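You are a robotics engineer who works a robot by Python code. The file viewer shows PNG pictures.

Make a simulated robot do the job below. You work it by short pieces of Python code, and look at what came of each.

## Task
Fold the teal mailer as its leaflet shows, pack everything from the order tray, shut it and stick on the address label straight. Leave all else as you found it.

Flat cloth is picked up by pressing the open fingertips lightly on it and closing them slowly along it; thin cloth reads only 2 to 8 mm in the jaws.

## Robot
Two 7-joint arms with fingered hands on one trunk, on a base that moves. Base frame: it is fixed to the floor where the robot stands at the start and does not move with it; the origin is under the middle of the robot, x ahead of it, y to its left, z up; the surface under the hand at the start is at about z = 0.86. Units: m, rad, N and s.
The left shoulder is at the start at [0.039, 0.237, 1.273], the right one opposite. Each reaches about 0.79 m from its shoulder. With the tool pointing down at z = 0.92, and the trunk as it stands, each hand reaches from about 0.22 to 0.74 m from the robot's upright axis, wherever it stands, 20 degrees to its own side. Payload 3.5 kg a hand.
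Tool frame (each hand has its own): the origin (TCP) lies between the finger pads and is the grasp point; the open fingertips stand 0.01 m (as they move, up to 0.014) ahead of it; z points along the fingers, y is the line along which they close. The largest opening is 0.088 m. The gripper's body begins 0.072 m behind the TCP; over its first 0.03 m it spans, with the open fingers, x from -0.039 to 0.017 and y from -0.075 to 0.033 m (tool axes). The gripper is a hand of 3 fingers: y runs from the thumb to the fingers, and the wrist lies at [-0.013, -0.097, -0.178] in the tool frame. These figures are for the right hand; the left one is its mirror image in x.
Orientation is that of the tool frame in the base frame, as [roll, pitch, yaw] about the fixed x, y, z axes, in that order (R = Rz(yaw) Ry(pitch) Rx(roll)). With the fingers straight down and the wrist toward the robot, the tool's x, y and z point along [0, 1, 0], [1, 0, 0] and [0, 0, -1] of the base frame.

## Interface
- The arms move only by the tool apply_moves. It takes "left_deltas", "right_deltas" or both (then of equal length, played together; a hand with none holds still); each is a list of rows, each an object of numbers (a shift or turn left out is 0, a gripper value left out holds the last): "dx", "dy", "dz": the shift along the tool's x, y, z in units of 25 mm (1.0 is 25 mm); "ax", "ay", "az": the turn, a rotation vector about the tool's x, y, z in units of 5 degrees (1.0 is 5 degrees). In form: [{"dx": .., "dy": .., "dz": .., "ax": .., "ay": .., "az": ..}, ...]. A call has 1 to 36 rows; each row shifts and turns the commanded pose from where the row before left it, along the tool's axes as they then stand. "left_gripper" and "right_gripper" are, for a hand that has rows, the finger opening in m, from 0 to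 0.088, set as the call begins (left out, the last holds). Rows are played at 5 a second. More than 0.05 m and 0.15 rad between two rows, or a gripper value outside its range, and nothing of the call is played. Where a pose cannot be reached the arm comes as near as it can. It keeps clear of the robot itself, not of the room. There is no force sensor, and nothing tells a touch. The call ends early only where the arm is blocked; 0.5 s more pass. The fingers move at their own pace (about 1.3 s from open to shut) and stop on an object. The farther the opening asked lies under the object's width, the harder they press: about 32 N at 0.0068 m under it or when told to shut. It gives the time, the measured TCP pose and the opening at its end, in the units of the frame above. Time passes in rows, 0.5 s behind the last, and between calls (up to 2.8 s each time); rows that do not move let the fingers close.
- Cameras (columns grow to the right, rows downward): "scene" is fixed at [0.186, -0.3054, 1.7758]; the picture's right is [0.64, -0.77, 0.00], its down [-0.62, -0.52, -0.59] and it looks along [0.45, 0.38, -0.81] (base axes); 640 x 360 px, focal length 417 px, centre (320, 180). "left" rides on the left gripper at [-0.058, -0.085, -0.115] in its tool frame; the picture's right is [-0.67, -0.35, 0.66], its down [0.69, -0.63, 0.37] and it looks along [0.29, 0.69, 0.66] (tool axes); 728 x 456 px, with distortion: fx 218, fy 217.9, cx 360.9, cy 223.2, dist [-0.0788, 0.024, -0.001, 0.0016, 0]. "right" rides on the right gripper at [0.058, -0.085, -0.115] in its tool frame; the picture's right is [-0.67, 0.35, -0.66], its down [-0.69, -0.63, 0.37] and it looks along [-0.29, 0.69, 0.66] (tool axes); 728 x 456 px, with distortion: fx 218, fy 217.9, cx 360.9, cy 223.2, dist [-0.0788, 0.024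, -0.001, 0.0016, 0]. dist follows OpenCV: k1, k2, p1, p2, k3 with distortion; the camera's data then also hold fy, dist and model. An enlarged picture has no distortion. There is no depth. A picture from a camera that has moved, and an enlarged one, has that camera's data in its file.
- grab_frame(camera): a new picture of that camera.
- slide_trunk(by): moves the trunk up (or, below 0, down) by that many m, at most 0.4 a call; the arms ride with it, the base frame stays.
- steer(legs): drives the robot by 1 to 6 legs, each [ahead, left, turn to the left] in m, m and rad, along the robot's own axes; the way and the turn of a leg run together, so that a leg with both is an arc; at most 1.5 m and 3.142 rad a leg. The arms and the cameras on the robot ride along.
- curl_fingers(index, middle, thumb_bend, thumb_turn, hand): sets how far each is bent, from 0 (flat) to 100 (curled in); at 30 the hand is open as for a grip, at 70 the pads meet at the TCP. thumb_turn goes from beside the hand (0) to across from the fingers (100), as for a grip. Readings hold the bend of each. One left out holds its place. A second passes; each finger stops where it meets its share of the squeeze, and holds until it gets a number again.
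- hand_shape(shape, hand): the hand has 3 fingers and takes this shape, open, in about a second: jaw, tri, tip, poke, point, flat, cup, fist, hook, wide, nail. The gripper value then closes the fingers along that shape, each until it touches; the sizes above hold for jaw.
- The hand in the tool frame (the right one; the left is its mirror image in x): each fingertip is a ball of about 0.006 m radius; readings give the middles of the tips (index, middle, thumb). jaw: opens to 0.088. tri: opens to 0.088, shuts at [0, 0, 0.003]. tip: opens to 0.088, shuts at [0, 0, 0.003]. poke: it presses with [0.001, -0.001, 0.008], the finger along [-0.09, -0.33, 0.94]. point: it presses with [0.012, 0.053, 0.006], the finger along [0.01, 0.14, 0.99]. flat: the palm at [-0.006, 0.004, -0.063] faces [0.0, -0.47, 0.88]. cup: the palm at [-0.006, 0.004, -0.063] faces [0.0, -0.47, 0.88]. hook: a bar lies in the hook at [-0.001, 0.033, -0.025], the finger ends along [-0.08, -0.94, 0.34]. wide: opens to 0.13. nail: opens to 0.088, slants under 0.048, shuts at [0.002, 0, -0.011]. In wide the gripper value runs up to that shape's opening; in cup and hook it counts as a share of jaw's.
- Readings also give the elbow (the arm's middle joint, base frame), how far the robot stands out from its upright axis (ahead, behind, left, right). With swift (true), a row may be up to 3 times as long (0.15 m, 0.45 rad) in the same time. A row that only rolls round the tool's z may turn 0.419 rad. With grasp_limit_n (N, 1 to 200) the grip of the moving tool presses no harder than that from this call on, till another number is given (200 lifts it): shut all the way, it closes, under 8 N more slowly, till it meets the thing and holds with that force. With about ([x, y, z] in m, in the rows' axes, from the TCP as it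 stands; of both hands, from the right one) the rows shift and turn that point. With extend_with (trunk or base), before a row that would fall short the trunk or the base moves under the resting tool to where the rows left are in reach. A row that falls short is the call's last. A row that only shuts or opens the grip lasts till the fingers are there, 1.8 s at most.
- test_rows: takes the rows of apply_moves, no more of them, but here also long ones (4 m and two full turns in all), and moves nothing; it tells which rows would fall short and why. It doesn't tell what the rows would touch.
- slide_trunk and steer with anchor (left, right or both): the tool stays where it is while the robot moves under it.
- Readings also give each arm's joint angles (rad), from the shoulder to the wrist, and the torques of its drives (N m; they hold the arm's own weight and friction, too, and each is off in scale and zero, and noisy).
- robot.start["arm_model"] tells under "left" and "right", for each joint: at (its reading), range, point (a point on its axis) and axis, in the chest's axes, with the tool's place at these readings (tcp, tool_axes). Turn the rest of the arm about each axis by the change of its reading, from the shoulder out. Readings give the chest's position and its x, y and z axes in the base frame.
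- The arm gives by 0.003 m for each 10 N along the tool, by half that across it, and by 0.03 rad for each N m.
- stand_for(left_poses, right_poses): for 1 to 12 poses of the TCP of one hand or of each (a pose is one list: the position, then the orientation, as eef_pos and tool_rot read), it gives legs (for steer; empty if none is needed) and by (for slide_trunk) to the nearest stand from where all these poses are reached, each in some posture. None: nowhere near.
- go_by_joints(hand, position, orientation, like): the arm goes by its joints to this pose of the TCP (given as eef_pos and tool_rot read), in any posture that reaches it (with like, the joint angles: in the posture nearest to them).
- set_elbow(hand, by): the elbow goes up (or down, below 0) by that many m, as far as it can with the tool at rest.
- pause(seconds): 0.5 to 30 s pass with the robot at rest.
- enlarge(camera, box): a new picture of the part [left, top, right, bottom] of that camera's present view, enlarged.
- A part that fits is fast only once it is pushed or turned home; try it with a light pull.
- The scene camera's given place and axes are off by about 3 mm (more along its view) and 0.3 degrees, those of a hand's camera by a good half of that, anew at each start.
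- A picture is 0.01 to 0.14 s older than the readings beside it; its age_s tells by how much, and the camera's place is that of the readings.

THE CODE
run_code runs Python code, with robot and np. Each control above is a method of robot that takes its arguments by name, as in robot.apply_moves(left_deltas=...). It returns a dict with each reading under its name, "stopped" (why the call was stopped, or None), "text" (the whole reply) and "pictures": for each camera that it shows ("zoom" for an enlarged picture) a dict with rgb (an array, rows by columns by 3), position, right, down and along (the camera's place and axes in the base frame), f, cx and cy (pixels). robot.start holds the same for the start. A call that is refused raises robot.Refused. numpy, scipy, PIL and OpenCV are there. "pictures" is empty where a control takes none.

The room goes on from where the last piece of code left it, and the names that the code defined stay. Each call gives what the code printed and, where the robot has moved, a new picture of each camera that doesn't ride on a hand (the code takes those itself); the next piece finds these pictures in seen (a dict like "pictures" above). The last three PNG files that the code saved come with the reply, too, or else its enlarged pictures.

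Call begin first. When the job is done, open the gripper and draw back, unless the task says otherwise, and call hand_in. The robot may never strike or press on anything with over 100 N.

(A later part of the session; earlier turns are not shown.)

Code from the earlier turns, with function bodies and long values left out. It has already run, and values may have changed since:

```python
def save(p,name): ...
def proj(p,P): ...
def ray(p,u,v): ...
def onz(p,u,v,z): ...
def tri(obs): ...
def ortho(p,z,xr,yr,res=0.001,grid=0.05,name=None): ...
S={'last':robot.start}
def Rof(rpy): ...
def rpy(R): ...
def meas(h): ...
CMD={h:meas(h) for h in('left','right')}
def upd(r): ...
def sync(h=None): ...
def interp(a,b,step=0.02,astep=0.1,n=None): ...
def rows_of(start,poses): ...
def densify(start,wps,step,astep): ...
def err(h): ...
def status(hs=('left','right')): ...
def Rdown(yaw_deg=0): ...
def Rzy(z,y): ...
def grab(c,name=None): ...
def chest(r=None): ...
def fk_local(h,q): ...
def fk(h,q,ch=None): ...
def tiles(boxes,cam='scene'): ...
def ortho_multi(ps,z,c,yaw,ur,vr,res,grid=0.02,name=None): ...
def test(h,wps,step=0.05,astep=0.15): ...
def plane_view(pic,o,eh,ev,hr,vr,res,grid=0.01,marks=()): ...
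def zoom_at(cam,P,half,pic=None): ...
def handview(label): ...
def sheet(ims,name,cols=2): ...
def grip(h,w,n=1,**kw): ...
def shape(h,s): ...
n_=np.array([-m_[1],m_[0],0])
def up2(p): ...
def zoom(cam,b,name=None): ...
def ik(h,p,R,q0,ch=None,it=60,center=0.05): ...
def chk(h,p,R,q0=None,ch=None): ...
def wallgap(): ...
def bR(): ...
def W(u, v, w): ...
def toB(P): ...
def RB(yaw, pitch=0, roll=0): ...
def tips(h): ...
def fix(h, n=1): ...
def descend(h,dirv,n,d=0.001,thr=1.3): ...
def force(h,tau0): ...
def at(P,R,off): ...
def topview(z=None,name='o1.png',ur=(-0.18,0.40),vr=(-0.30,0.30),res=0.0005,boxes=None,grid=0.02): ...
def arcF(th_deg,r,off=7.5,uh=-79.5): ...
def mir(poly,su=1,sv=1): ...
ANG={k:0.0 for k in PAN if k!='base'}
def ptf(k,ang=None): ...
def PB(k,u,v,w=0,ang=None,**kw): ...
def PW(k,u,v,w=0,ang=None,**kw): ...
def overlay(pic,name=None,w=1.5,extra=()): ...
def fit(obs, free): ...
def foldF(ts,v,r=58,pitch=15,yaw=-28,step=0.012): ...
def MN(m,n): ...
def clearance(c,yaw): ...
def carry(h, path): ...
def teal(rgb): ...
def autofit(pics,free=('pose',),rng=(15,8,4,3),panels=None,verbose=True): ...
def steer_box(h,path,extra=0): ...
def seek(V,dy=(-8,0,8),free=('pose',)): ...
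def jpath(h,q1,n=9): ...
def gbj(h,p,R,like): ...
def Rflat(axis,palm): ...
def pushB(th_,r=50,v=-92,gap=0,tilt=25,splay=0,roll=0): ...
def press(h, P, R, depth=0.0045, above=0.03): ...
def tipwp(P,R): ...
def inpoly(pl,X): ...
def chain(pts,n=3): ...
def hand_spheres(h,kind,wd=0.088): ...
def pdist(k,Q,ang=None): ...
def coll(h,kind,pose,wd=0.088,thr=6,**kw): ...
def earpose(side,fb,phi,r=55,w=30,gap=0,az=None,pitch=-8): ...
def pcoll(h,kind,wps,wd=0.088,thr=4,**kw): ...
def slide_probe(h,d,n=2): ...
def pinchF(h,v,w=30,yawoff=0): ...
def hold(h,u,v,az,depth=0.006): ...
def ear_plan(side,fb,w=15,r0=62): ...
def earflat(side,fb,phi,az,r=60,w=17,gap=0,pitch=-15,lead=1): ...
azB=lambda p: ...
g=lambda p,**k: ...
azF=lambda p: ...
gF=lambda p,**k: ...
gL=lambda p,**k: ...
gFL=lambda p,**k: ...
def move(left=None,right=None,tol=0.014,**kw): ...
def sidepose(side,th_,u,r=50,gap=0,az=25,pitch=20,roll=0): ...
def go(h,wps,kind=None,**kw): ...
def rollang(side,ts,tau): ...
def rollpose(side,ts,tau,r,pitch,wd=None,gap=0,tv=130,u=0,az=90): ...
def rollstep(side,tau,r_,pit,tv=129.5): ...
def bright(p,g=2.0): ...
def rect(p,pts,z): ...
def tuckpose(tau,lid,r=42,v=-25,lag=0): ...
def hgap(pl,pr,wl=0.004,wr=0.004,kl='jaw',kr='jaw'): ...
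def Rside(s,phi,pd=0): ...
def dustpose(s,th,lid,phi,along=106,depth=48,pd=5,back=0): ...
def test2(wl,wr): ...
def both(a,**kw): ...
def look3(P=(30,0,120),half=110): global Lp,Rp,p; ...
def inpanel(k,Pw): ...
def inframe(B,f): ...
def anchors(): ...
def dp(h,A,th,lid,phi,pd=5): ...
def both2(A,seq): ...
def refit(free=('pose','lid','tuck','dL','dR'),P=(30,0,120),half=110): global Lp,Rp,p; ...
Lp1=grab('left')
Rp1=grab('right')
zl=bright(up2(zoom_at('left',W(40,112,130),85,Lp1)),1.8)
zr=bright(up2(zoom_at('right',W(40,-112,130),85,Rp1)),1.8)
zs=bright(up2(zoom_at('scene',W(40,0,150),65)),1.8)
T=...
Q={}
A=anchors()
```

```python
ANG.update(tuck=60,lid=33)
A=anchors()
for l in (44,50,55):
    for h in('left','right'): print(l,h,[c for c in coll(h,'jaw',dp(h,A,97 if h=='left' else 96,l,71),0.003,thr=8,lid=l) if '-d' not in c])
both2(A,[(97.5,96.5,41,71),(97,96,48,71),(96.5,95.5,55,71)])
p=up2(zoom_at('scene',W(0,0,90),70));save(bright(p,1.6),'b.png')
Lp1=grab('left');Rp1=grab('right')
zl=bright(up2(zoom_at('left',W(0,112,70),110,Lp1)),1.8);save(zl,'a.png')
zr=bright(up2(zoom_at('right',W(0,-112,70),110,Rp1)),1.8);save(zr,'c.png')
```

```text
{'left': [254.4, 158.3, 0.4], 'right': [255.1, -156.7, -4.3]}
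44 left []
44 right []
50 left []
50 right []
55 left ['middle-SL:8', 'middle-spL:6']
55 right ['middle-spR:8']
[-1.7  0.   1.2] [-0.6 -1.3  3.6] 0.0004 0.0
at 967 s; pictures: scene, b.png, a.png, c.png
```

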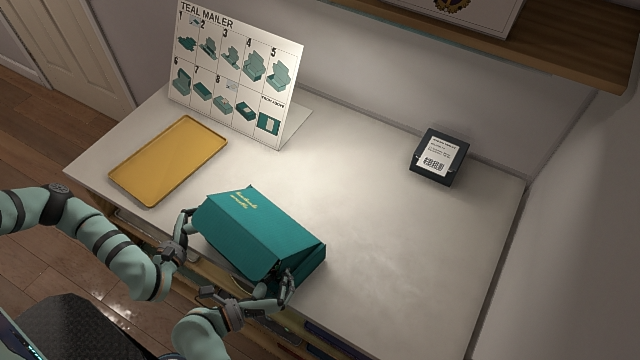

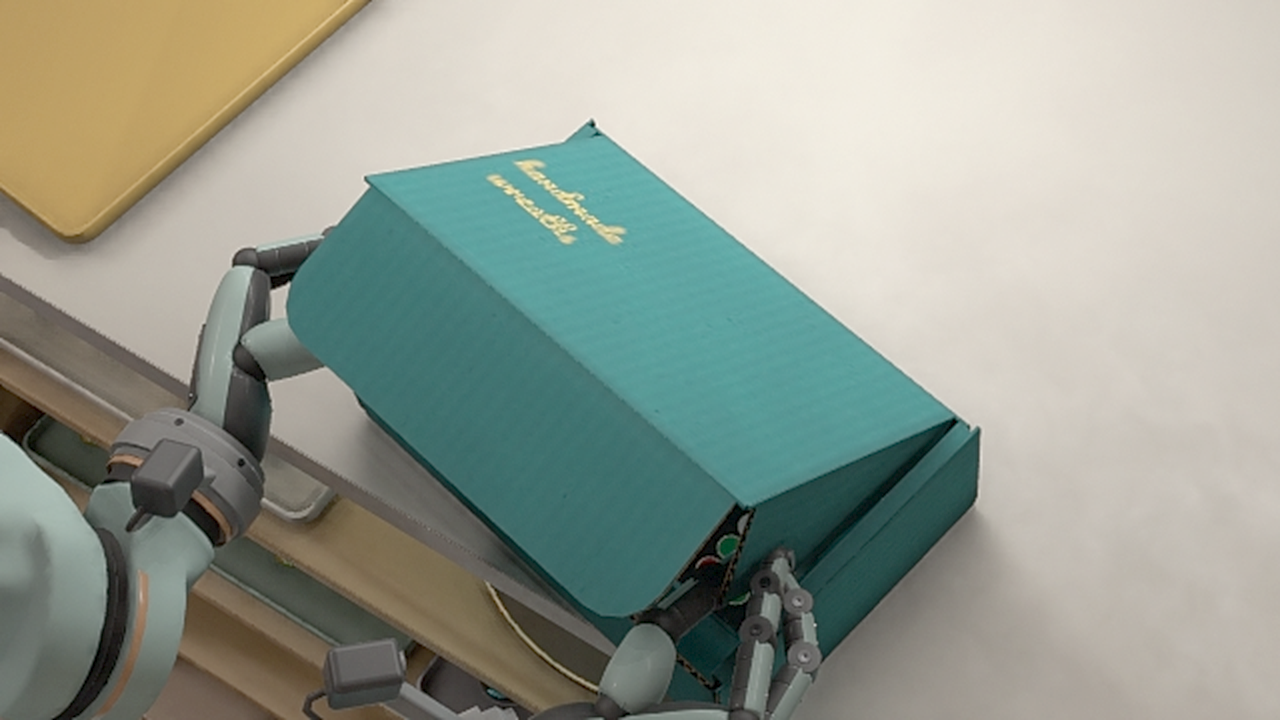

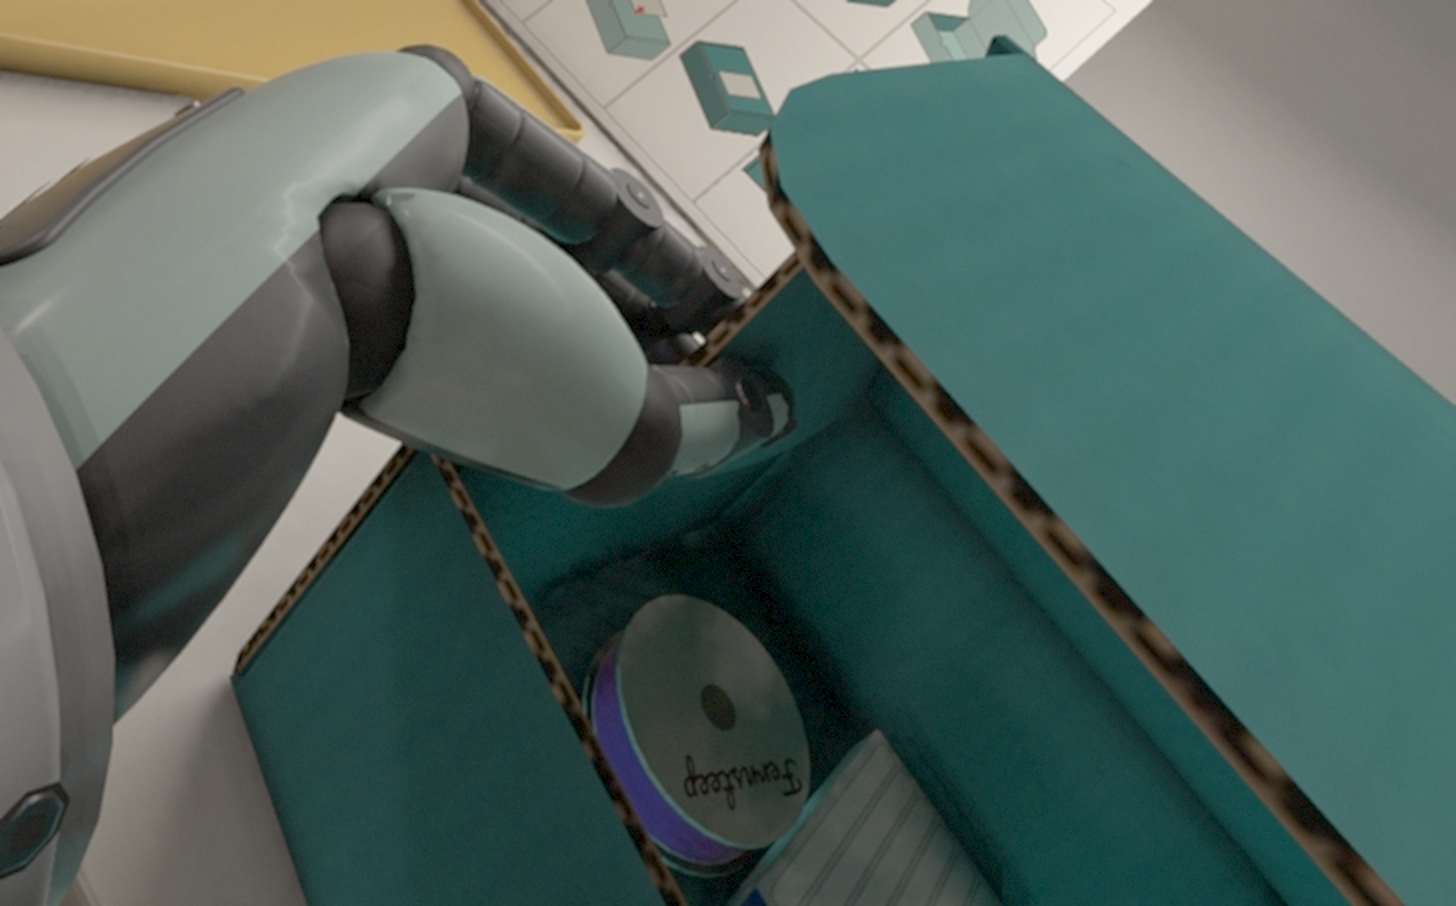

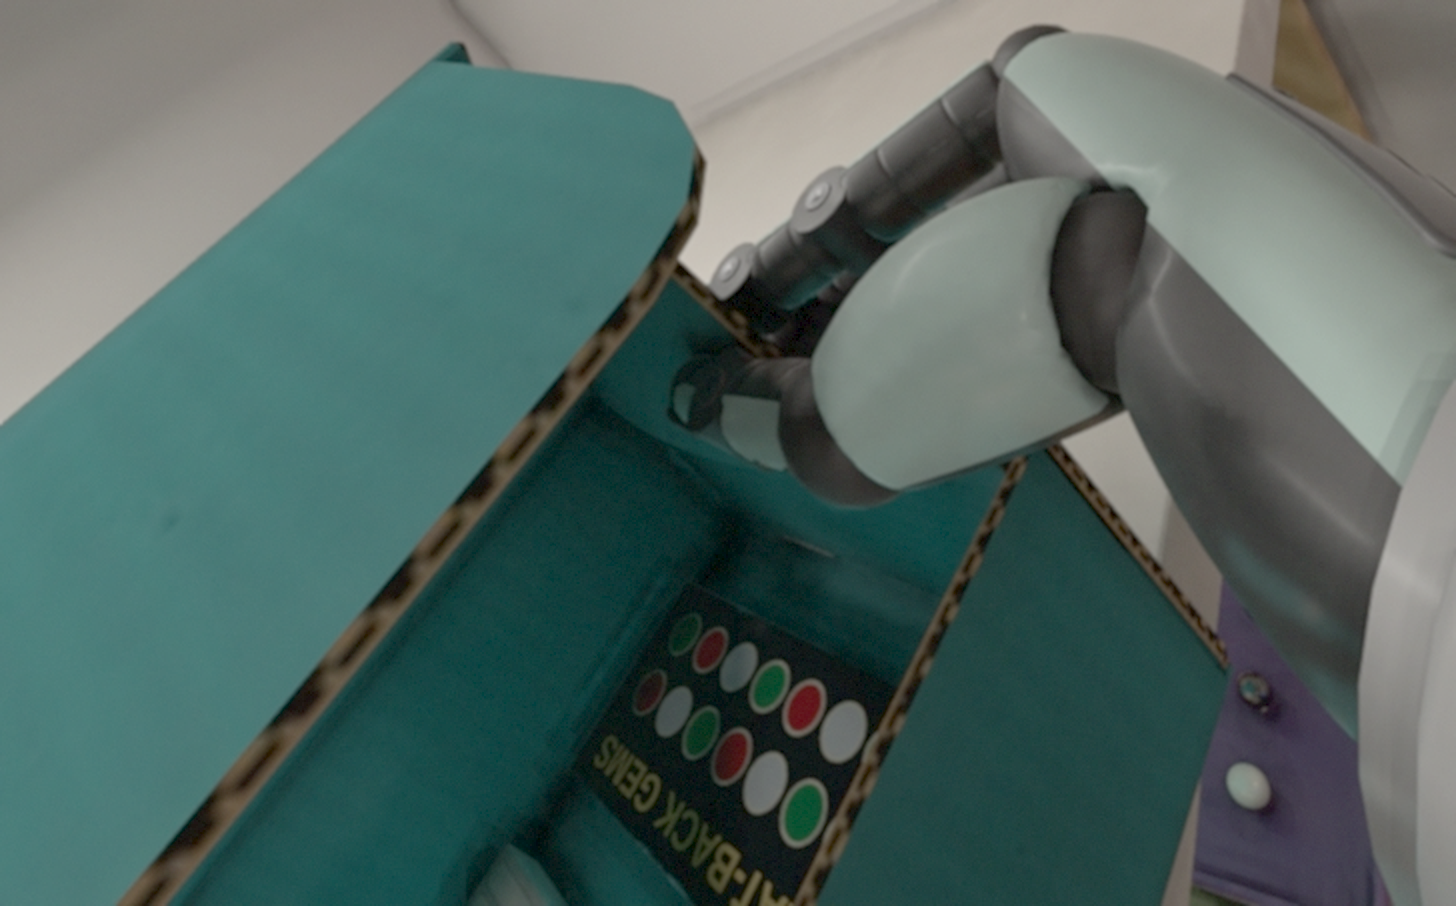

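```python
both2(A,[(92,91,55,71)])
upd(robot.apply_moves(left_deltas=[{'dx':0}]*3,right_deltas=[{'dx':0}]*3,left_gripper=0.022,right_gripper=0.022))
def sh(h,d,R=None):
    P,R0=CMD[h];return (P+bR()@np.array(d)/1000,R0 if R is None else R)
wl=[sh('left',(-36,4,4)),sh('left',(-42,60,8),Rside(1,55,8)),sh('left',(-10,130,30),Rside(1,35,20))]
wr=[sh('right',(-36,-4,4)),sh('right',(-42,-60,8),Rside(-1,55,8)),sh('right',(-10,-130,30),Rside(-1,35,20))]
print(test2(wl,wr)[:300])
ANG.update(dL=89,dR=89,lid=54)
pcoll('left','jaw',wl,wd=0.022)
p=up2(zoom_at('scene',W(0,0,90),70));save(bright(p,1.6),'b.png')
Lp1=grab('left');Rp1=grab('right')
zl=bright(up2(zoom_at('left',W(0,112,70),110,Lp1)),1.8);save(zl,'a.png')
```

```text
[-1.9 -1.8  0.6] [-0.5 -1.1  2.1] 0.0003 0.0
every row is in reach
left fingertips at the last pose, as now bent (base frame): [[0.433, 0.337, 0.992], [0.43, 0.341, 0.979], [0.402, 0.321, 0.988]]
right fingertips at the last pose, as now bent (base frame): [[0.413, -0.161, 0.996], [0.41, -0.165, 0.983], [0.384, -0.142, 0.992]]
at 969 s; pictures: scene, b.png, a.png
```

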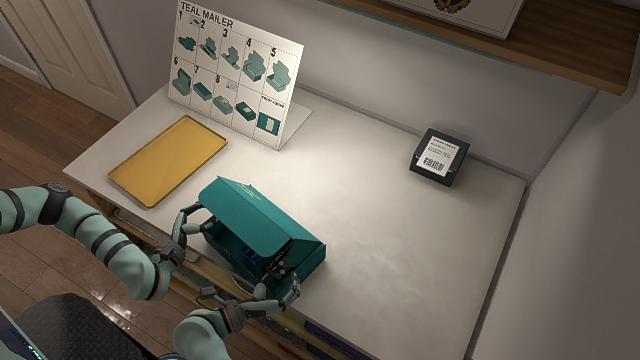

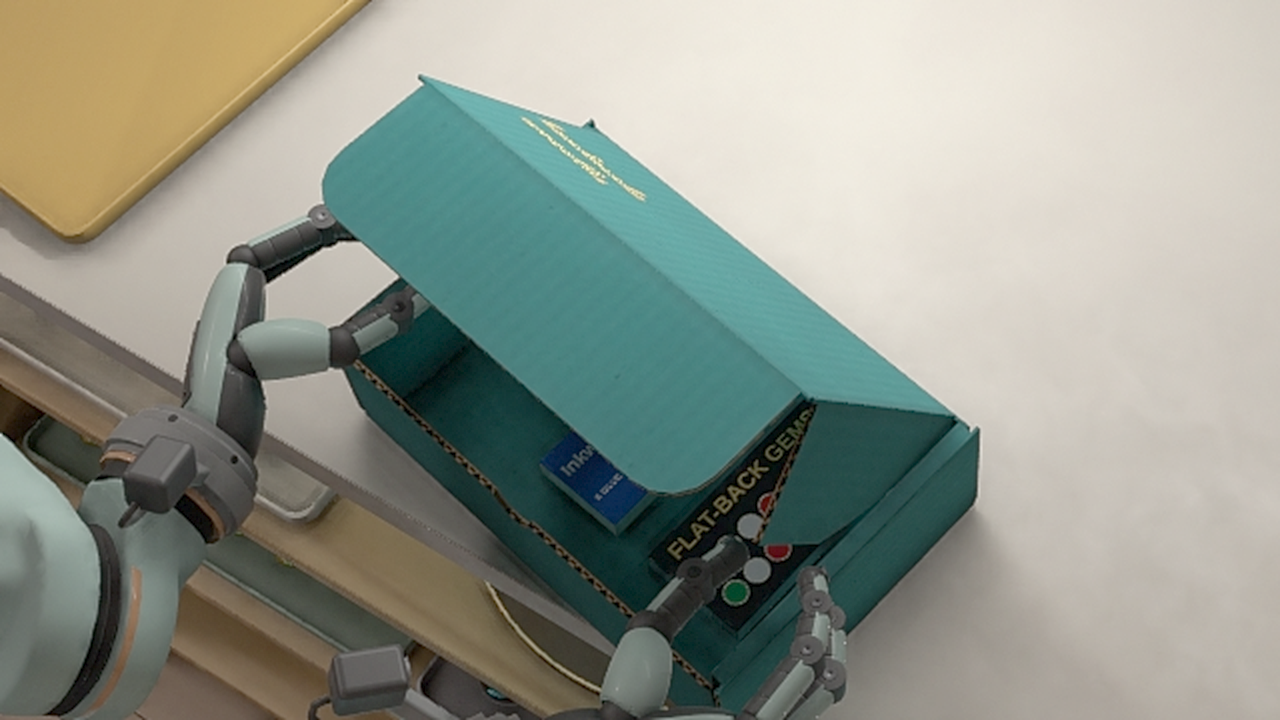

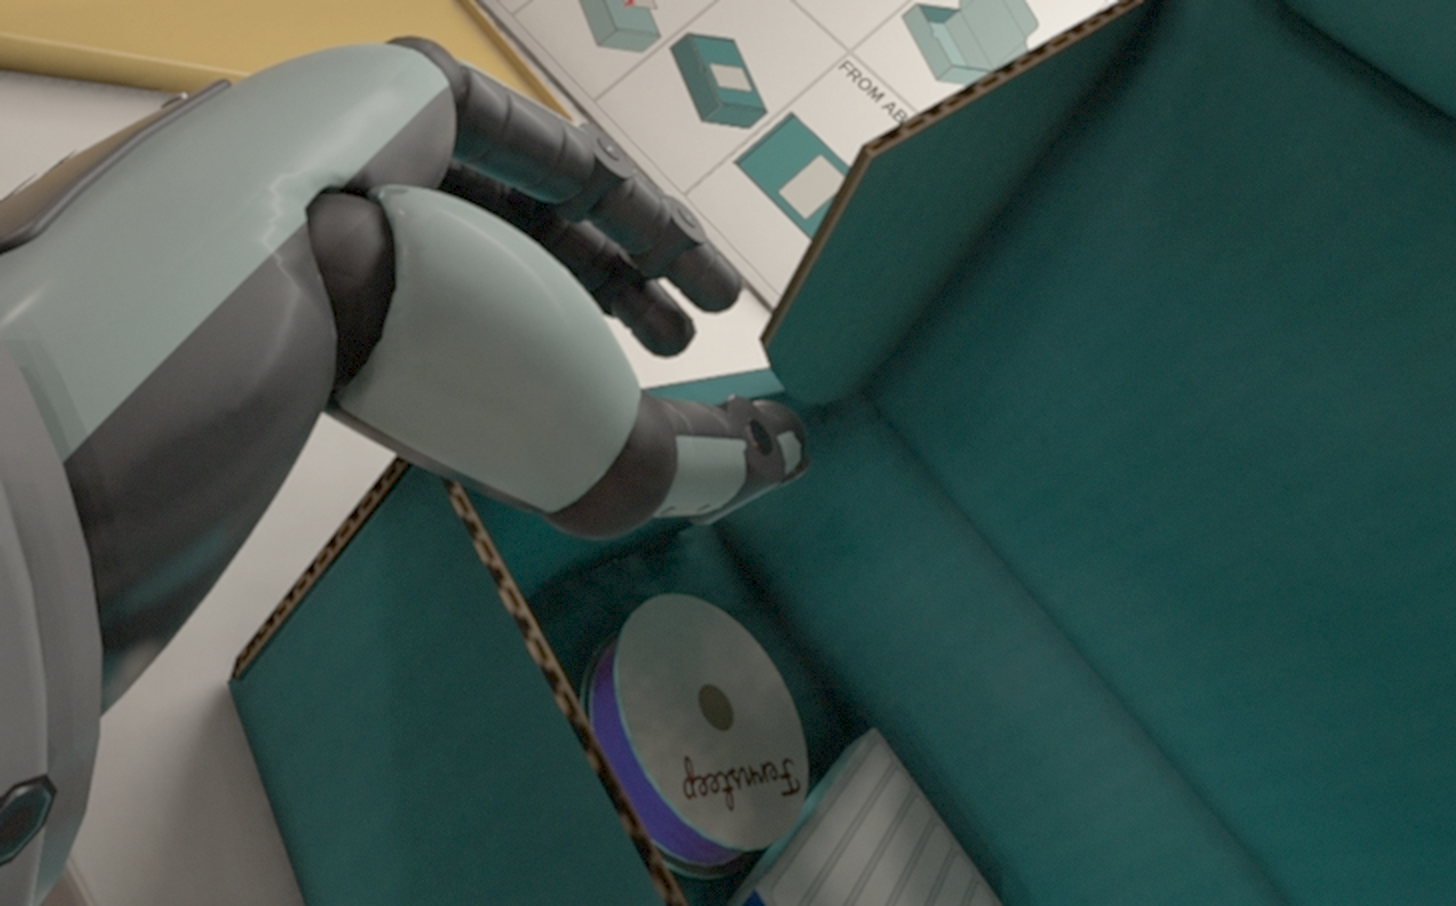

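```python
ANG.update(lid=34)
wl=[sh('left',(-15,10,3)),sh('left',(-25,60,8),Rside(1,55,8)),sh('left',(-10,130,30),Rside(1,35,20))]
wr=[sh('right',(-15,-10,3)),sh('right',(-25,-60,8),Rside(-1,55,8)),sh('right',(-10,-130,30),Rside(-1,35,20))]
pcoll('left','jaw',wl,wd=0.022)
move(left=wl,right=wr,step=0.012);print(wallgap())
refit(free=('pose','lid','tuck'),P=(0,0,100),half=85)
```

```text
left pos [0.4152 0.3309 0.988 ] err mm [-0.8 -1.2 -0.8] deg [-0.   0.1 -0.2] w 0.0202 q [ 1.15  1.26 -1.74  2.2   2.26  1.06  0.  ] t 972.5
right pos [ 0.3961 -0.1546  0.9932] err mm [-0.6  0.3  2.7] deg [ 0.1  0.2 -0.2] w 0.024 q [ 0.49  1.68 -1.21  2.23  2.04  0.85  0.32] t 972.5
0.037595742141423374
autofit [0.4513 0.0906] -1.48 {'lid': 32.6, 'tuck': 70.0} n 355 med 0.53
left [[254.4, 173.9, -131.4], [245.1, 183.2, -135.1], [267.0, 202.1, -113.8]]
right [[263.6, -177.7, -139.6], [254.1, -187.4, -143.9], [275.4, -204.7, -120.4]]
at 972 s; pictures: scene, b.png, c.png, a.png
```

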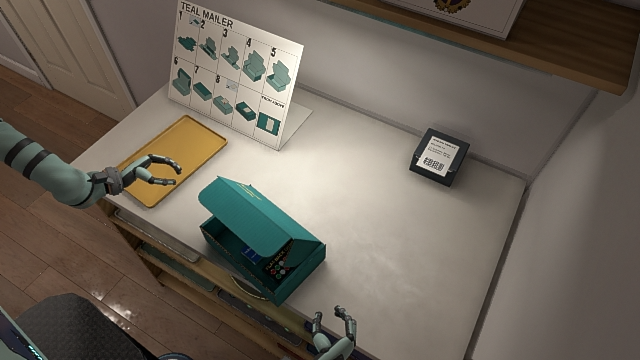

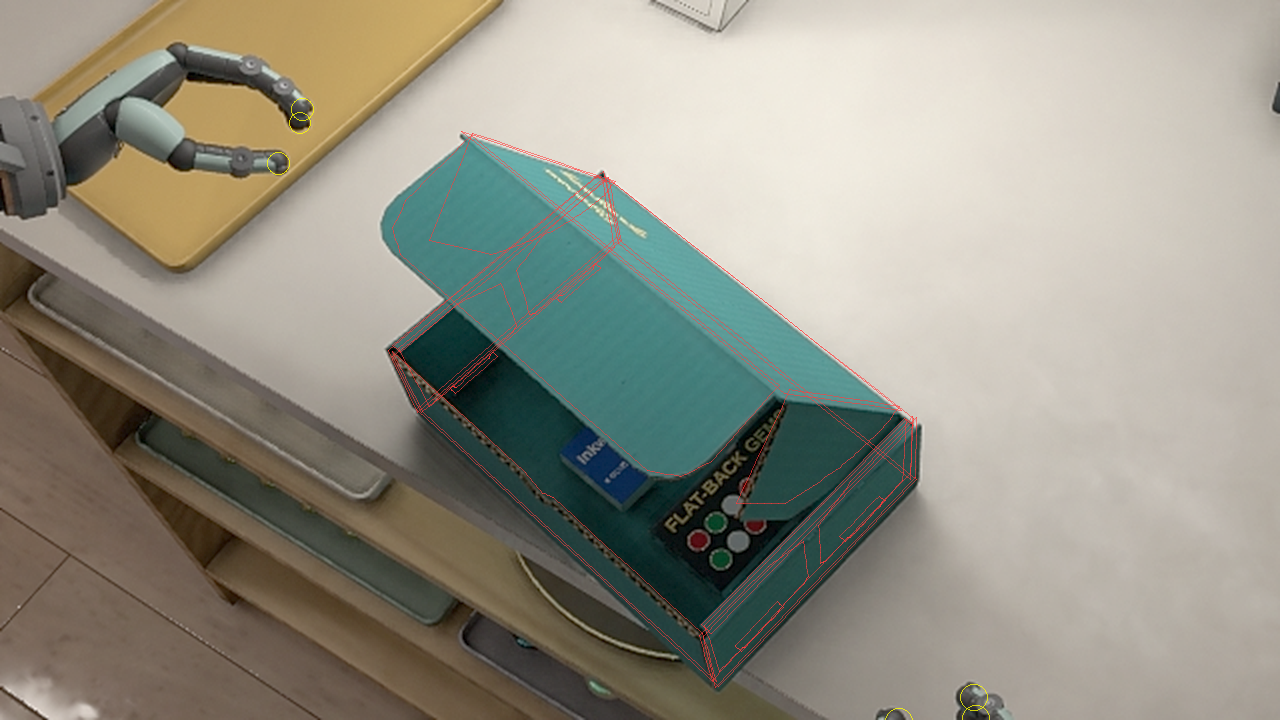

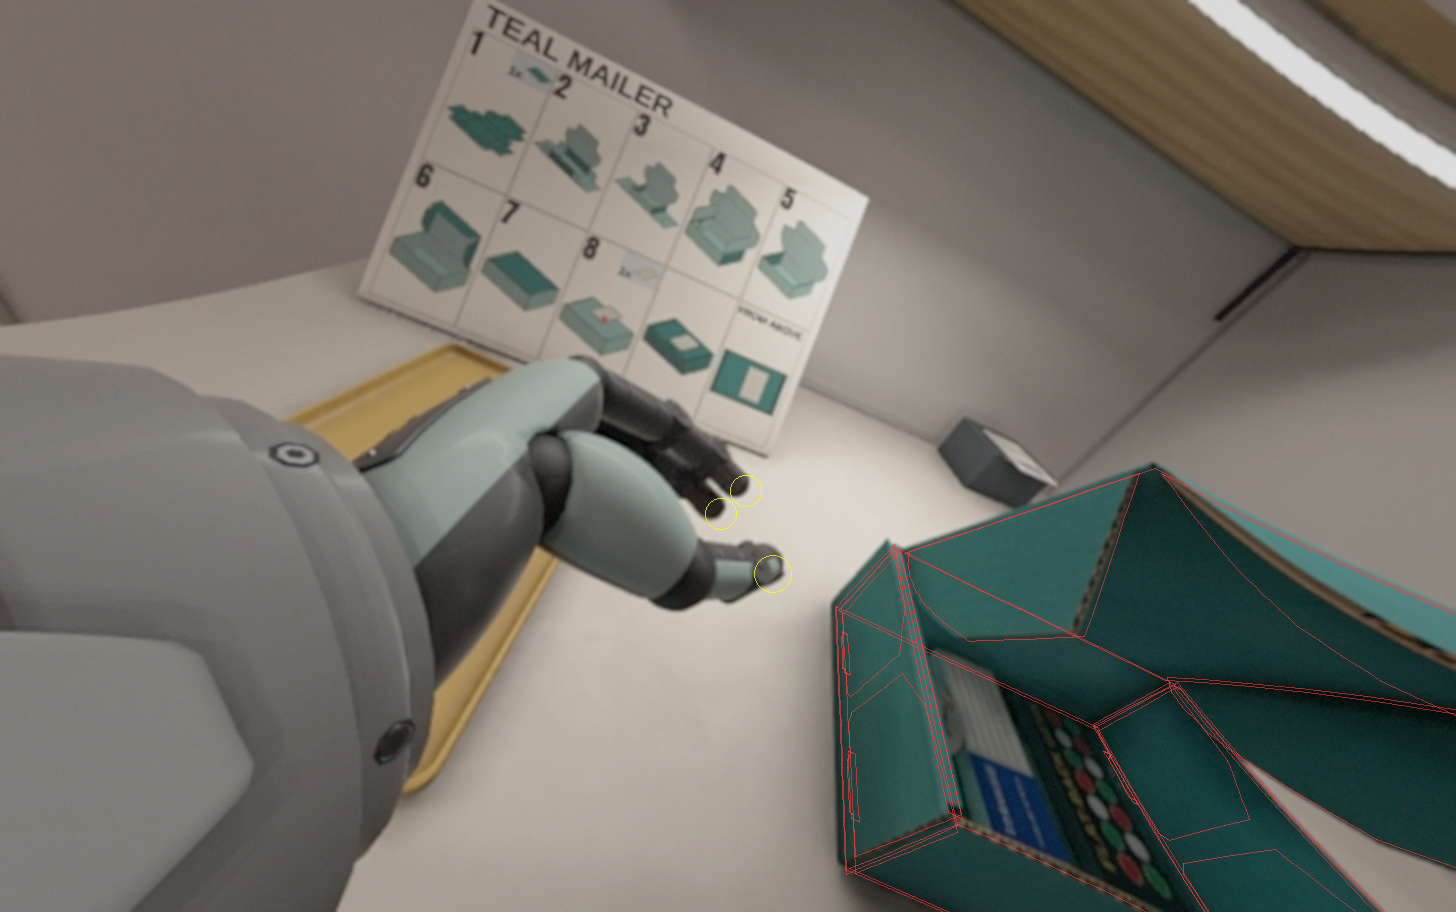

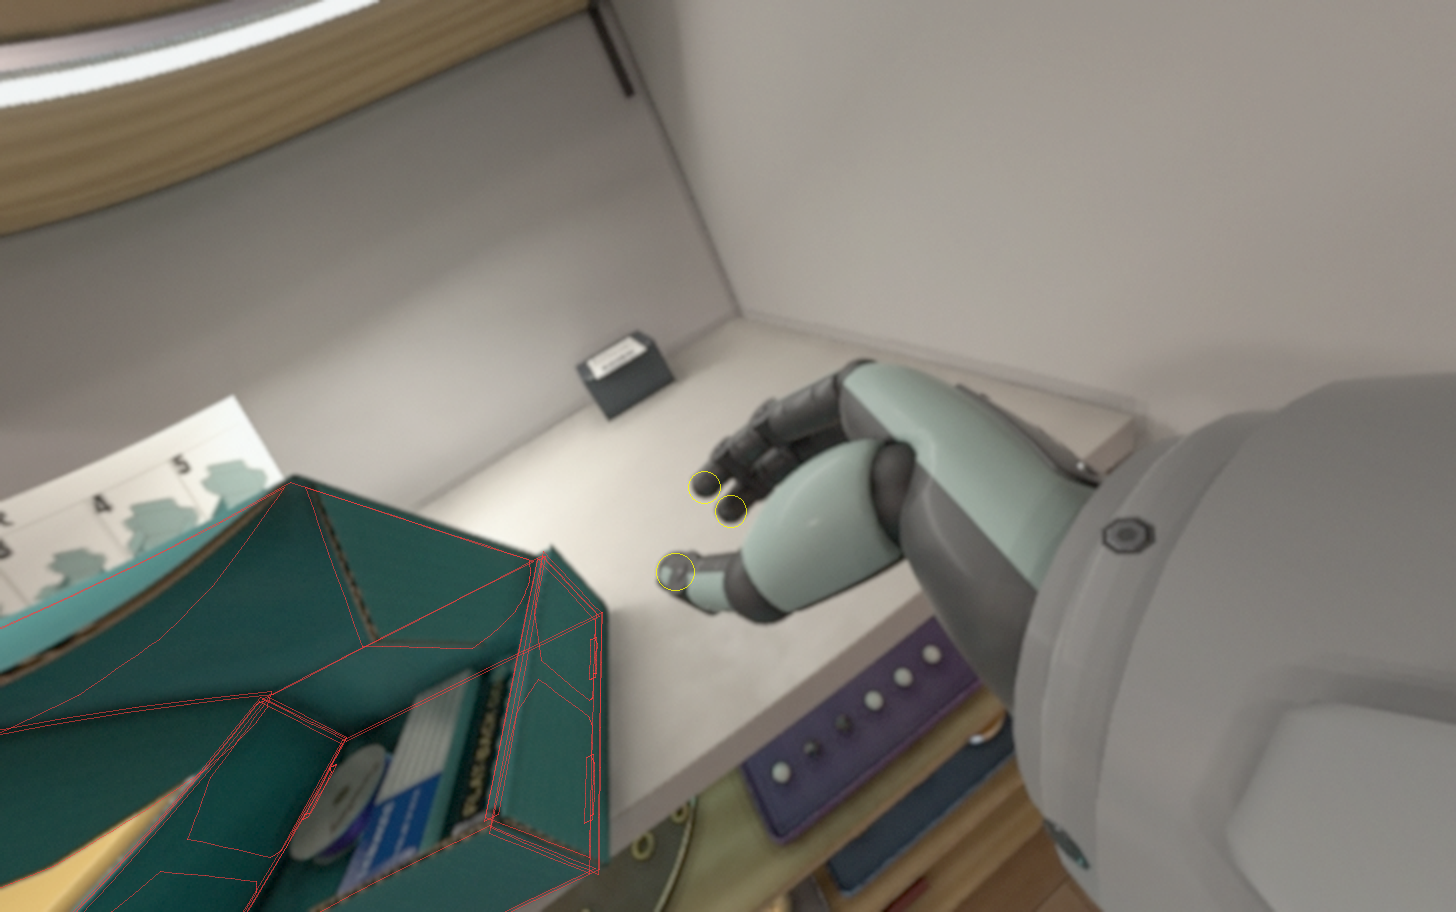

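```python
ANG.update(tuck=61,lid=33,dL=89,dR=89)
from scipy.optimize import brentq
def strad(lid,tau,rt=48,d=72,v=0,yaw=0,gap=0,info=False):
    kw=dict(lid=lid,tuck=tau)
    T=PB('tuck',305.5+rt,v,-7.5-gap,**kw);Ff=lambda rf:PB('lid',305.5-rf,v,-7.5-gap,**kw)
    rf=brentq(lambda rf:np.linalg.norm(Ff(rf)-T)-d,-5 if tau<85 else 20,120);Fc=Ff(rf)
    pit=np.degrees(np.arctan2(Fc[2]-T[2],Fc[0]-T[0]))
    if info: print('lid',lid,'tau',tau,'rf',round(rf),'pitch',round(pit),'T',np.round(T),'F',np.round(Fc),'tip',np.round(PB('tuck',372.5,0,-1.5,**kw)))
    return at(W(*T),RB(yaw,pit),[0,-d/2000,0.002])
ST=[(33,61),(42,61),(50,61),(52,75),(53,90),(54,100),(55,107),(62,107),(66,107),(69,107)]
for l,t in ST:
    q=strad(l,t,info=True);print('   ',coll('left','jaw',q,0.06,thr=5,lid=l,tuck=t))
q0=strad(33,61);apL=[(W(-20,230,230),RB(-40,15)),(q0[0]+[0,0.03,0.06],RB(-10,-8)),(q0[0]+[0,0,0.02],q0[1])]
pcoll('left','jaw',apL,wd=0.06)
print(test('left',apL+[strad(*a) for a in ST])[:500])
bs=(W(90,-10,45),RB(87));apR=[(W(0,-260,170),RB(55,30)),(W(95,-200,150),RB(80,5)),(W(105,-10,130),RB(87)),(W(100,-10,45),RB(87)),bs]
for l in(50,55,69,89): print(coll('right','jaw',bs,0.088,thr=8,lid=l))
print(test('right',apR)[:500]);print([hgap(strad(*a),bs,0.06,0.088)[0] for a in ST[2:]])
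```

```text
lid 33 tau 61 rf 26 pitch -18 T [-50.   0. 208.] F [ 18.   0. 185.] tip [-69.   0. 201.]
    ['index-lid:-1', 'middle-lid:-1', 'thumb-tuck:0']
lid 42 tau 61 rf 26 pitch -9 T [-70.   0. 186.] F [  1.   0. 174.] tip [-87.   0. 176.]
    ['index-lid:-1', 'middle-lid:-1', 'thumb-tuck:0']
lid 50 tau 61 rf 26 pitch -1 T [-84.   0. 164.] F [-12.   0. 162.] tip [-100.    0.  152.]
    ['index-lid:-1', 'middle-lid:-1', 'thumb-tuck:0']
lid 52 tau 75 rf 30 pitch 7 T [-83.   0. 147.] F [-12.   0. 156.] tip [-95.   0. 131.]
    ['index-lid:-1', 'middle-lid:-1', 'thumb-tuck:0']
lid 53 tau 90 rf 38 pitch 12 T [-77.   0. 134.] F [ -7.   0. 149.] tip [-84.   0. 115.]
    ['index-lid:-1', 'middle-lid:-1', 'thumb-tuck:0']
lid 54 tau 100 rf 46 pitch 14 T [-72.   0. 125.] F [ -2.   0. 143.] tip [-75.   0. 106.]
    ['index-lid:-1', 'middle-lid:-1', 'thumb-tuck:0']
lid 55 tau 107 rf 53 pitch 15 T [-68.   0. 120.] F [  2.   0. 138.] tip [-68.   0. 100.]
    ['index-lid:-1', 'middle-lid:-1', 'thumb-tuck:0']
lid 62 tau 107 rf 53 pitch 22 T [-73.   0. 101.] F [ -6.   0. 128.] tip [-71.   0.  81.]
    ['index-lid:-1', 'middle-lid:-1', 'thumb-tuck:0']
lid 66 tau 107 rf 53 pitch 26 T [-74.   0.  91.] F [ -9.   0. 122.] tip [-71.   0.  71.]
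    ['index-lid:-1', 'middle-lid:-1', 'thumb-tuck:0']
lid 69 tau 107 rf 53 pitch 29 T [-75.   0.  82.] F [-12.   0. 117.] tip [-71.   0.  63.]
    ['index-lid:-1', 'middle-lid:-1', 'thumb-tuck:0']
left hand would fall short: row 3, 4 (row 3: joint 3, 5 at its end (1 is at the shoulder); short by 0.149 m and 0.506 rad; another posture of the arm reaches the last pose; with extend_with the robot looks for a place from which the rows are in reach)
left fingertips at the last pose, as now bent (base frame): [[0.423, 0.087, 0.968], [0.423, 0.101, 0.968], [0.392, 0.093, 0.953]]
['index-B:-3', 'index-lid:-2', 'thumb-B:-3', 'thumb-lid:-2']
['index-B:-3', 'index-lid:-2', 'thumb-B:-3', 'thumb-lid:-1']
['index-B:-3', 'index-lid:-2', 'thumb-B:-3', 'thumb-lid:-1']
['index-B:-3', 'index-lid:-2', 'thumb-B:-3', 'thumb-lid:-1']
every row is in reach
right fingertips at the last pose, as now bent (base frame): [[0.538, 0.097, 0.907], [0.552, 0.095, 0.907], [0.54, 0.061, 0.908]]
[(71, 'index', 'cam'), (71, 'index', 'cam'), (69, 'index', 'cam'), (68, 'index', 'cam'), (67, 'index', 'cam'), (72, 'index', 'cam'), (76, 'index', 'cam'), (79, 'index', 'cam')]
at 972 s; pictures: scene
```

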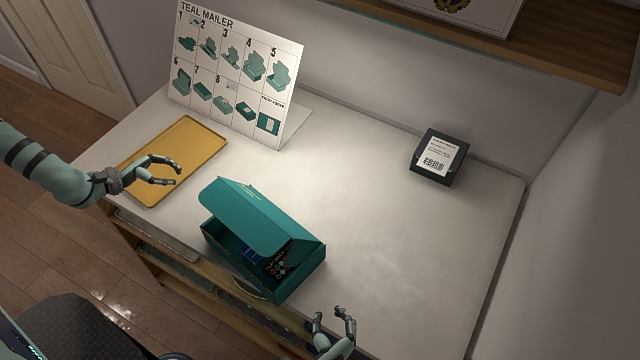

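```python
def jcheck(h,q1,n=11,wd=0.03):
    q0=np.array(S['last'][h+'_joint angles'])
    for t in np.linspace(0,1,n):
        P,Q,pts,_=fk(h,q0+(q1-q0)*t)
        A=np.vstack(list(hand_spheres(h,'jaw',wd).values()));Pw=P+A[:,:3]@Q.T/1000
        print(round(t,1),'tcp',np.round(P,3),'low',round((Pw[:,2]-A[:,3]/1000).min(),3),'xmax',round(Pw[:,0].max(),3),'nmin',round((Pw@n_).min(),3),'elbow',np.round(pts[3],3),'n',round(pts[3]@n_,3),coll(h,'jaw',(P,Q),wd,thr=30))
TL=(W(-20,260,210),RB(-40,15))
qL=chk('left',*TL,q0=[0.7,0.9,-0.5,2.0,1.6,-1.4,0.3]);jcheck('left',qL)
TR=(W(10,-250,170),RB(60,20))
qR=chk('right',*TR,q0=[0.4,0.9,-0.2,1.8,2.0,-1.4,-0.2]);jcheck('right',qR)
```

```text
left q [ 0.72  1.01 -0.4   2.    1.58 -1.25  0.43] err 0.0 0.0 margin 0.52 elbow [0.137 0.626 1.116]
0.0 tcp [0.414 0.333 0.991] low 0.975 xmax 0.433 nmin 0.245 elbow [0.149 0.642 1.204] n 0.606 []
0.1 tcp [0.409 0.284 1.02 ] low 1.001 xmax 0.433 nmin 0.202 elbow [0.151 0.639 1.196] n 0.603 []
0.2 tcp [0.398 0.247 1.046] low 1.018 xmax 0.427 nmin 0.168 elbow [0.153 0.637 1.187] n 0.6 []
0.3 tcp [0.385 0.221 1.064] low 1.035 xmax 0.419 nmin 0.142 elbow [0.153 0.635 1.178] n 0.598 ['index-tuck:14', 'middle-tuck:16']
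0.4 tcp [0.374 0.208 1.075] low 1.054 xmax 0.41 nmin 0.127 elbow [0.153 0.633 1.169] n 0.596 ['index-tuck:17', 'middle-tuck:7']
0.5 tcp [0.368 0.205 1.08 ] low 1.063 xmax 0.404 nmin 0.123 elbow [0.153 0.631 1.16 ] n 0.595 ['index-tuck:22', 'middle-tuck:12']
0.6 tcp [0.371 0.212 1.079] low 1.061 xmax 0.405 nmin 0.128 elbow [0.151 0.63  1.152] n 0.593 ['index-tuck:22', 'middle-tuck:14']
0.7 tcp [0.381 0.231 1.076] low 1.058 xmax 0.413 nmin 0.142 elbow [0.149 0.628 1.143] n 0.593 ['index-tuck:23', 'middle-tuck:21']
0.8 tcp [0.398 0.26  1.072] low 1.056 xmax 0.427 nmin 0.167 elbow [0.146 0.627 1.134] n 0.592 []
0.9 tcp [0.418 0.3   1.071] low 1.056 xmax 0.445 nmin 0.202 elbow [0.142 0.626 1.125] n 0.592 []
1.0 tcp [0.438 0.351 1.072] low 1.059 xmax 0.464 nmin 0.249 elbow [0.137 0.626 1.116] n 0.592 []
right q [ 0.39  0.91  0.13  1.65  2.11 -1.57 -0.33] err 0.0 0.0 margin 0.76 elbow [ 0.121 -0.314  1.058]
0.0 tcp [ 0.395 -0.153  0.995] low 0.979 xmax 0.414 nmin -0.283 elbow [ 0.068 -0.383  1.238] n -0.389 []
0.1 tcp [ 0.41  -0.11   1.001] low 0.988 xmax 0.431 nmin -0.259 elbow [ 0.078 -0.381  1.219] n -0.389 []
0.2 tcp [ 0.421 -0.078  1.01 ] low 0.999 xmax 0.446 nmin -0.255 elbow [ 0.088 -0.378  1.2  ] n -0.387 []
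0.3 tcp [ 0.429 -0.055  1.019] low 1.006 xmax 0.458 nmin -0.254 elbow [ 0.096 -0.373  1.181] n -0.384 ['index-lid:28', 'index-dR:22', 'middle-dR:29', 'thumb-dR:24']
0.4 tcp [ 0.436 -0.043  1.028] low 1.013 xmax 0.467 nmin -0.256 elbow [ 0.103 -0.368  1.162] n -0.38 ['index-lid:10', 'index-tuck:26', 'index-dR:6', 'middle-lid:17', 'middle-dR:15', 'thumb-dR:16']
0.5 tcp [ 0.442 -0.042  1.037] low 1.02 xmax 0.474 nmin -0.262 elbow [ 0.109 -0.361  1.144] n -0.374 ['index-lid:3', 'index-tuck:18', 'index-dR:1', 'middle-lid:12', 'middle-dR:10', 'thumb-dR:18']
0.6 tcp [ 0.449 -0.05   1.043] low 1.026 xmax 0.479 nmin -0.273 elbow [ 0.113 -0.353  1.126] n -0.368 ['index-lid:9', 'index-tuck:22', 'index-dR:9', 'middle-lid:19', 'middle-dR:18', 'thumb-dR:29']
0.7 tcp [ 0.454 -0.067  1.047] low 1.03 xmax 0.482 nmin -0.288 elbow [ 0.117 -0.345  1.109] n -0.36 ['index-lid:25', 'index-dR:24']
0.8 tcp [ 0.458 -0.092  1.047] low 1.03 xmax 0.483 nmin -0.308 elbow [ 0.119 -0.335  1.091] n -0.351 []
0.9 tcp [ 0.459 -0.124  1.043] low 1.026 xmax 0.481 nmin -0.332 elbow [ 0.121 -0.325  1.074] n -0.341 []
1.0 tcp [ 0.455 -0.16   1.033] low 1.017 xmax 0.476 nmin -0.359 elbow [ 0.121 -0.314  1.058] n -0.33 []
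at 972 s; pictures: none, as the robot has not moved
```

```python
upd(robot.slide_trunk(by=0.12));sync('left');sync('right');status()
for h,q in(('left',qL),('right',qR)):
    P,Q,pts,_=fk(h,q)
    q0=np.array(S['last'][h+'_joint angles']);bad=[]
    for t in np.linspace(0,1,11):
        a,b,_,_=fk(h,q0+(q-q0)*t);bad+=coll(h,'jaw',(a,b),0.03,thr=45)
    print(h,np.round(P,3),bad)
    if not bad: gbj(h,P,Q,q)
print(wallgap())
```

```text
left pos [0.415  0.3318 1.1064] err mm [0. 0. 0.] deg [0. 0. 0.] w 0.0202 q [ 0.84  1.2  -1.42  2.11  2.39  0.89 -0.13] t 974.5
right pos [ 0.3969 -0.1548  1.1104] err mm [0. 0. 0.] deg [0. 0. 0.] w 0.024 q [ 0.32  1.58 -1.03  2.15  2.14  0.74  0.24] t 974.5
left [0.425 0.349 1.229] []
left pos [0.4252 0.3485 1.2299] err mm [0. 0. 0.] deg [0. 0. 0.] w 0.0203 q [ 0.74  1.05 -0.44  2.01  1.58 -1.21  0.44] t 976.9
[0.1226, 0.6274, 1.2605]
right [ 0.445 -0.162  1.188] []
right pos [ 0.4444 -0.1622  1.1878] err mm [0. 0. 0.] deg [0. 0. 0.] w 0.024 q [ 0.37  0.95  0.11  1.66  2.13 -1.53 -0.34] t 979.6
[0.1059, -0.3233, 1.1956]
0.09113878562112322
at 980 s; pictures: scene
```

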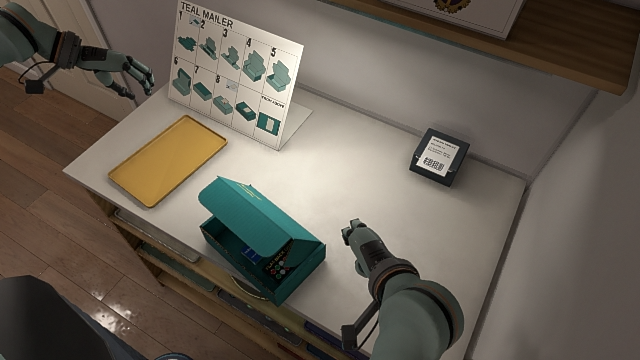

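```python
upd(robot.slide_trunk(by=-0.13));sync('left');sync('right');status();print(S['last']['chest position'])
q0=strad(33,61);apL=[(W(-20,200,250),RB(-35,10)),(q0[0]+[0,0.03,0.06],RB(-10,-8)),(q0[0]+[0,0,0.02],q0[1])]
pcoll('left','jaw',apL,wd=0.06)
print(test('left',apL+[strad(*a) for a in ST])[:500])
bs=(W(92,-10,45),RB(88));apR=[(W(95,-200,150),RB(80,5)),(W(105,-10,130),RB(88)),(W(102,-10,45),RB(88)),bs]
print(test('right',apR)[:500])
```

```text
left pos [0.4244 0.3479 1.1009] err mm [0. 0. 0.] deg [0. 0. 0.] w 0.0203 q [ 0.9   1.29 -0.61  2.12  1.57 -0.99  0.51] t 981.8
right pos [ 0.4444 -0.1611  1.0601] err mm [0. 0. 0.] deg [0. 0. 0.] w 0.024 q [ 0.32  1.16  0.05  1.75  2.23 -1.29 -0.43] t 981.8
[-0.0559, 0.1474, 1.2116]
every row is in reach
left fingertips at the last pose, as now bent (base frame): [[0.425, 0.087, 0.967], [0.425, 0.101, 0.966], [0.394, 0.093, 0.951]]
every row is in reach
right fingertips at the last pose, as now bent (base frame): [[0.539, 0.095, 0.902], [0.553, 0.094, 0.902], [0.542, 0.06, 0.903]]
at 982 s; pictures: scene
```

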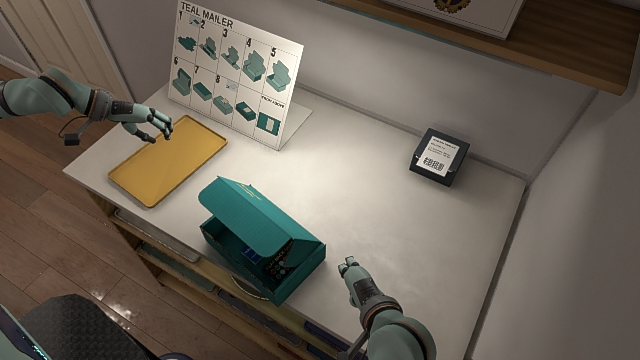

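```python
move(left=apL,lg=0.06,quiet=True);fix('left')
Lp=up2(grab('left'));overlay(bright(Lp,1.5),'a.png')
move(left=[strad(*a) for a in ST[:3]],step=0.005,astep=0.05)
ANG.update(lid=50)
p=up2(zoom_at('scene',W(0,0,100),85));Lp=up2(grab('left'));Rp=up2(grab('right'))
autofit([p,Rp],free=('pose','lid','tuck'),rng=(8,4,3),panels=['F','lid','tuck','dR','SR','SL','base'])
overlay(bright(p,1.5),'b.png');overlay(bright(Rp,1.5),'c.png')
```

```text
left pos [0.4076 0.0918 1.0283] err mm [ 4.6 -0.   0.9] deg [-0.4 -0.1  0.3] w 0.0591 q [ 1.68  0.41 -1.39  1.74  1.54 -1.78  2.21] t 989.2
autofit [0.4519 0.0928] -1.64 {'lid': 48.8, 'tuck': 66.3} n 324 med 0.81
at 989 s; pictures: scene, a.png, b.png, c.png
```

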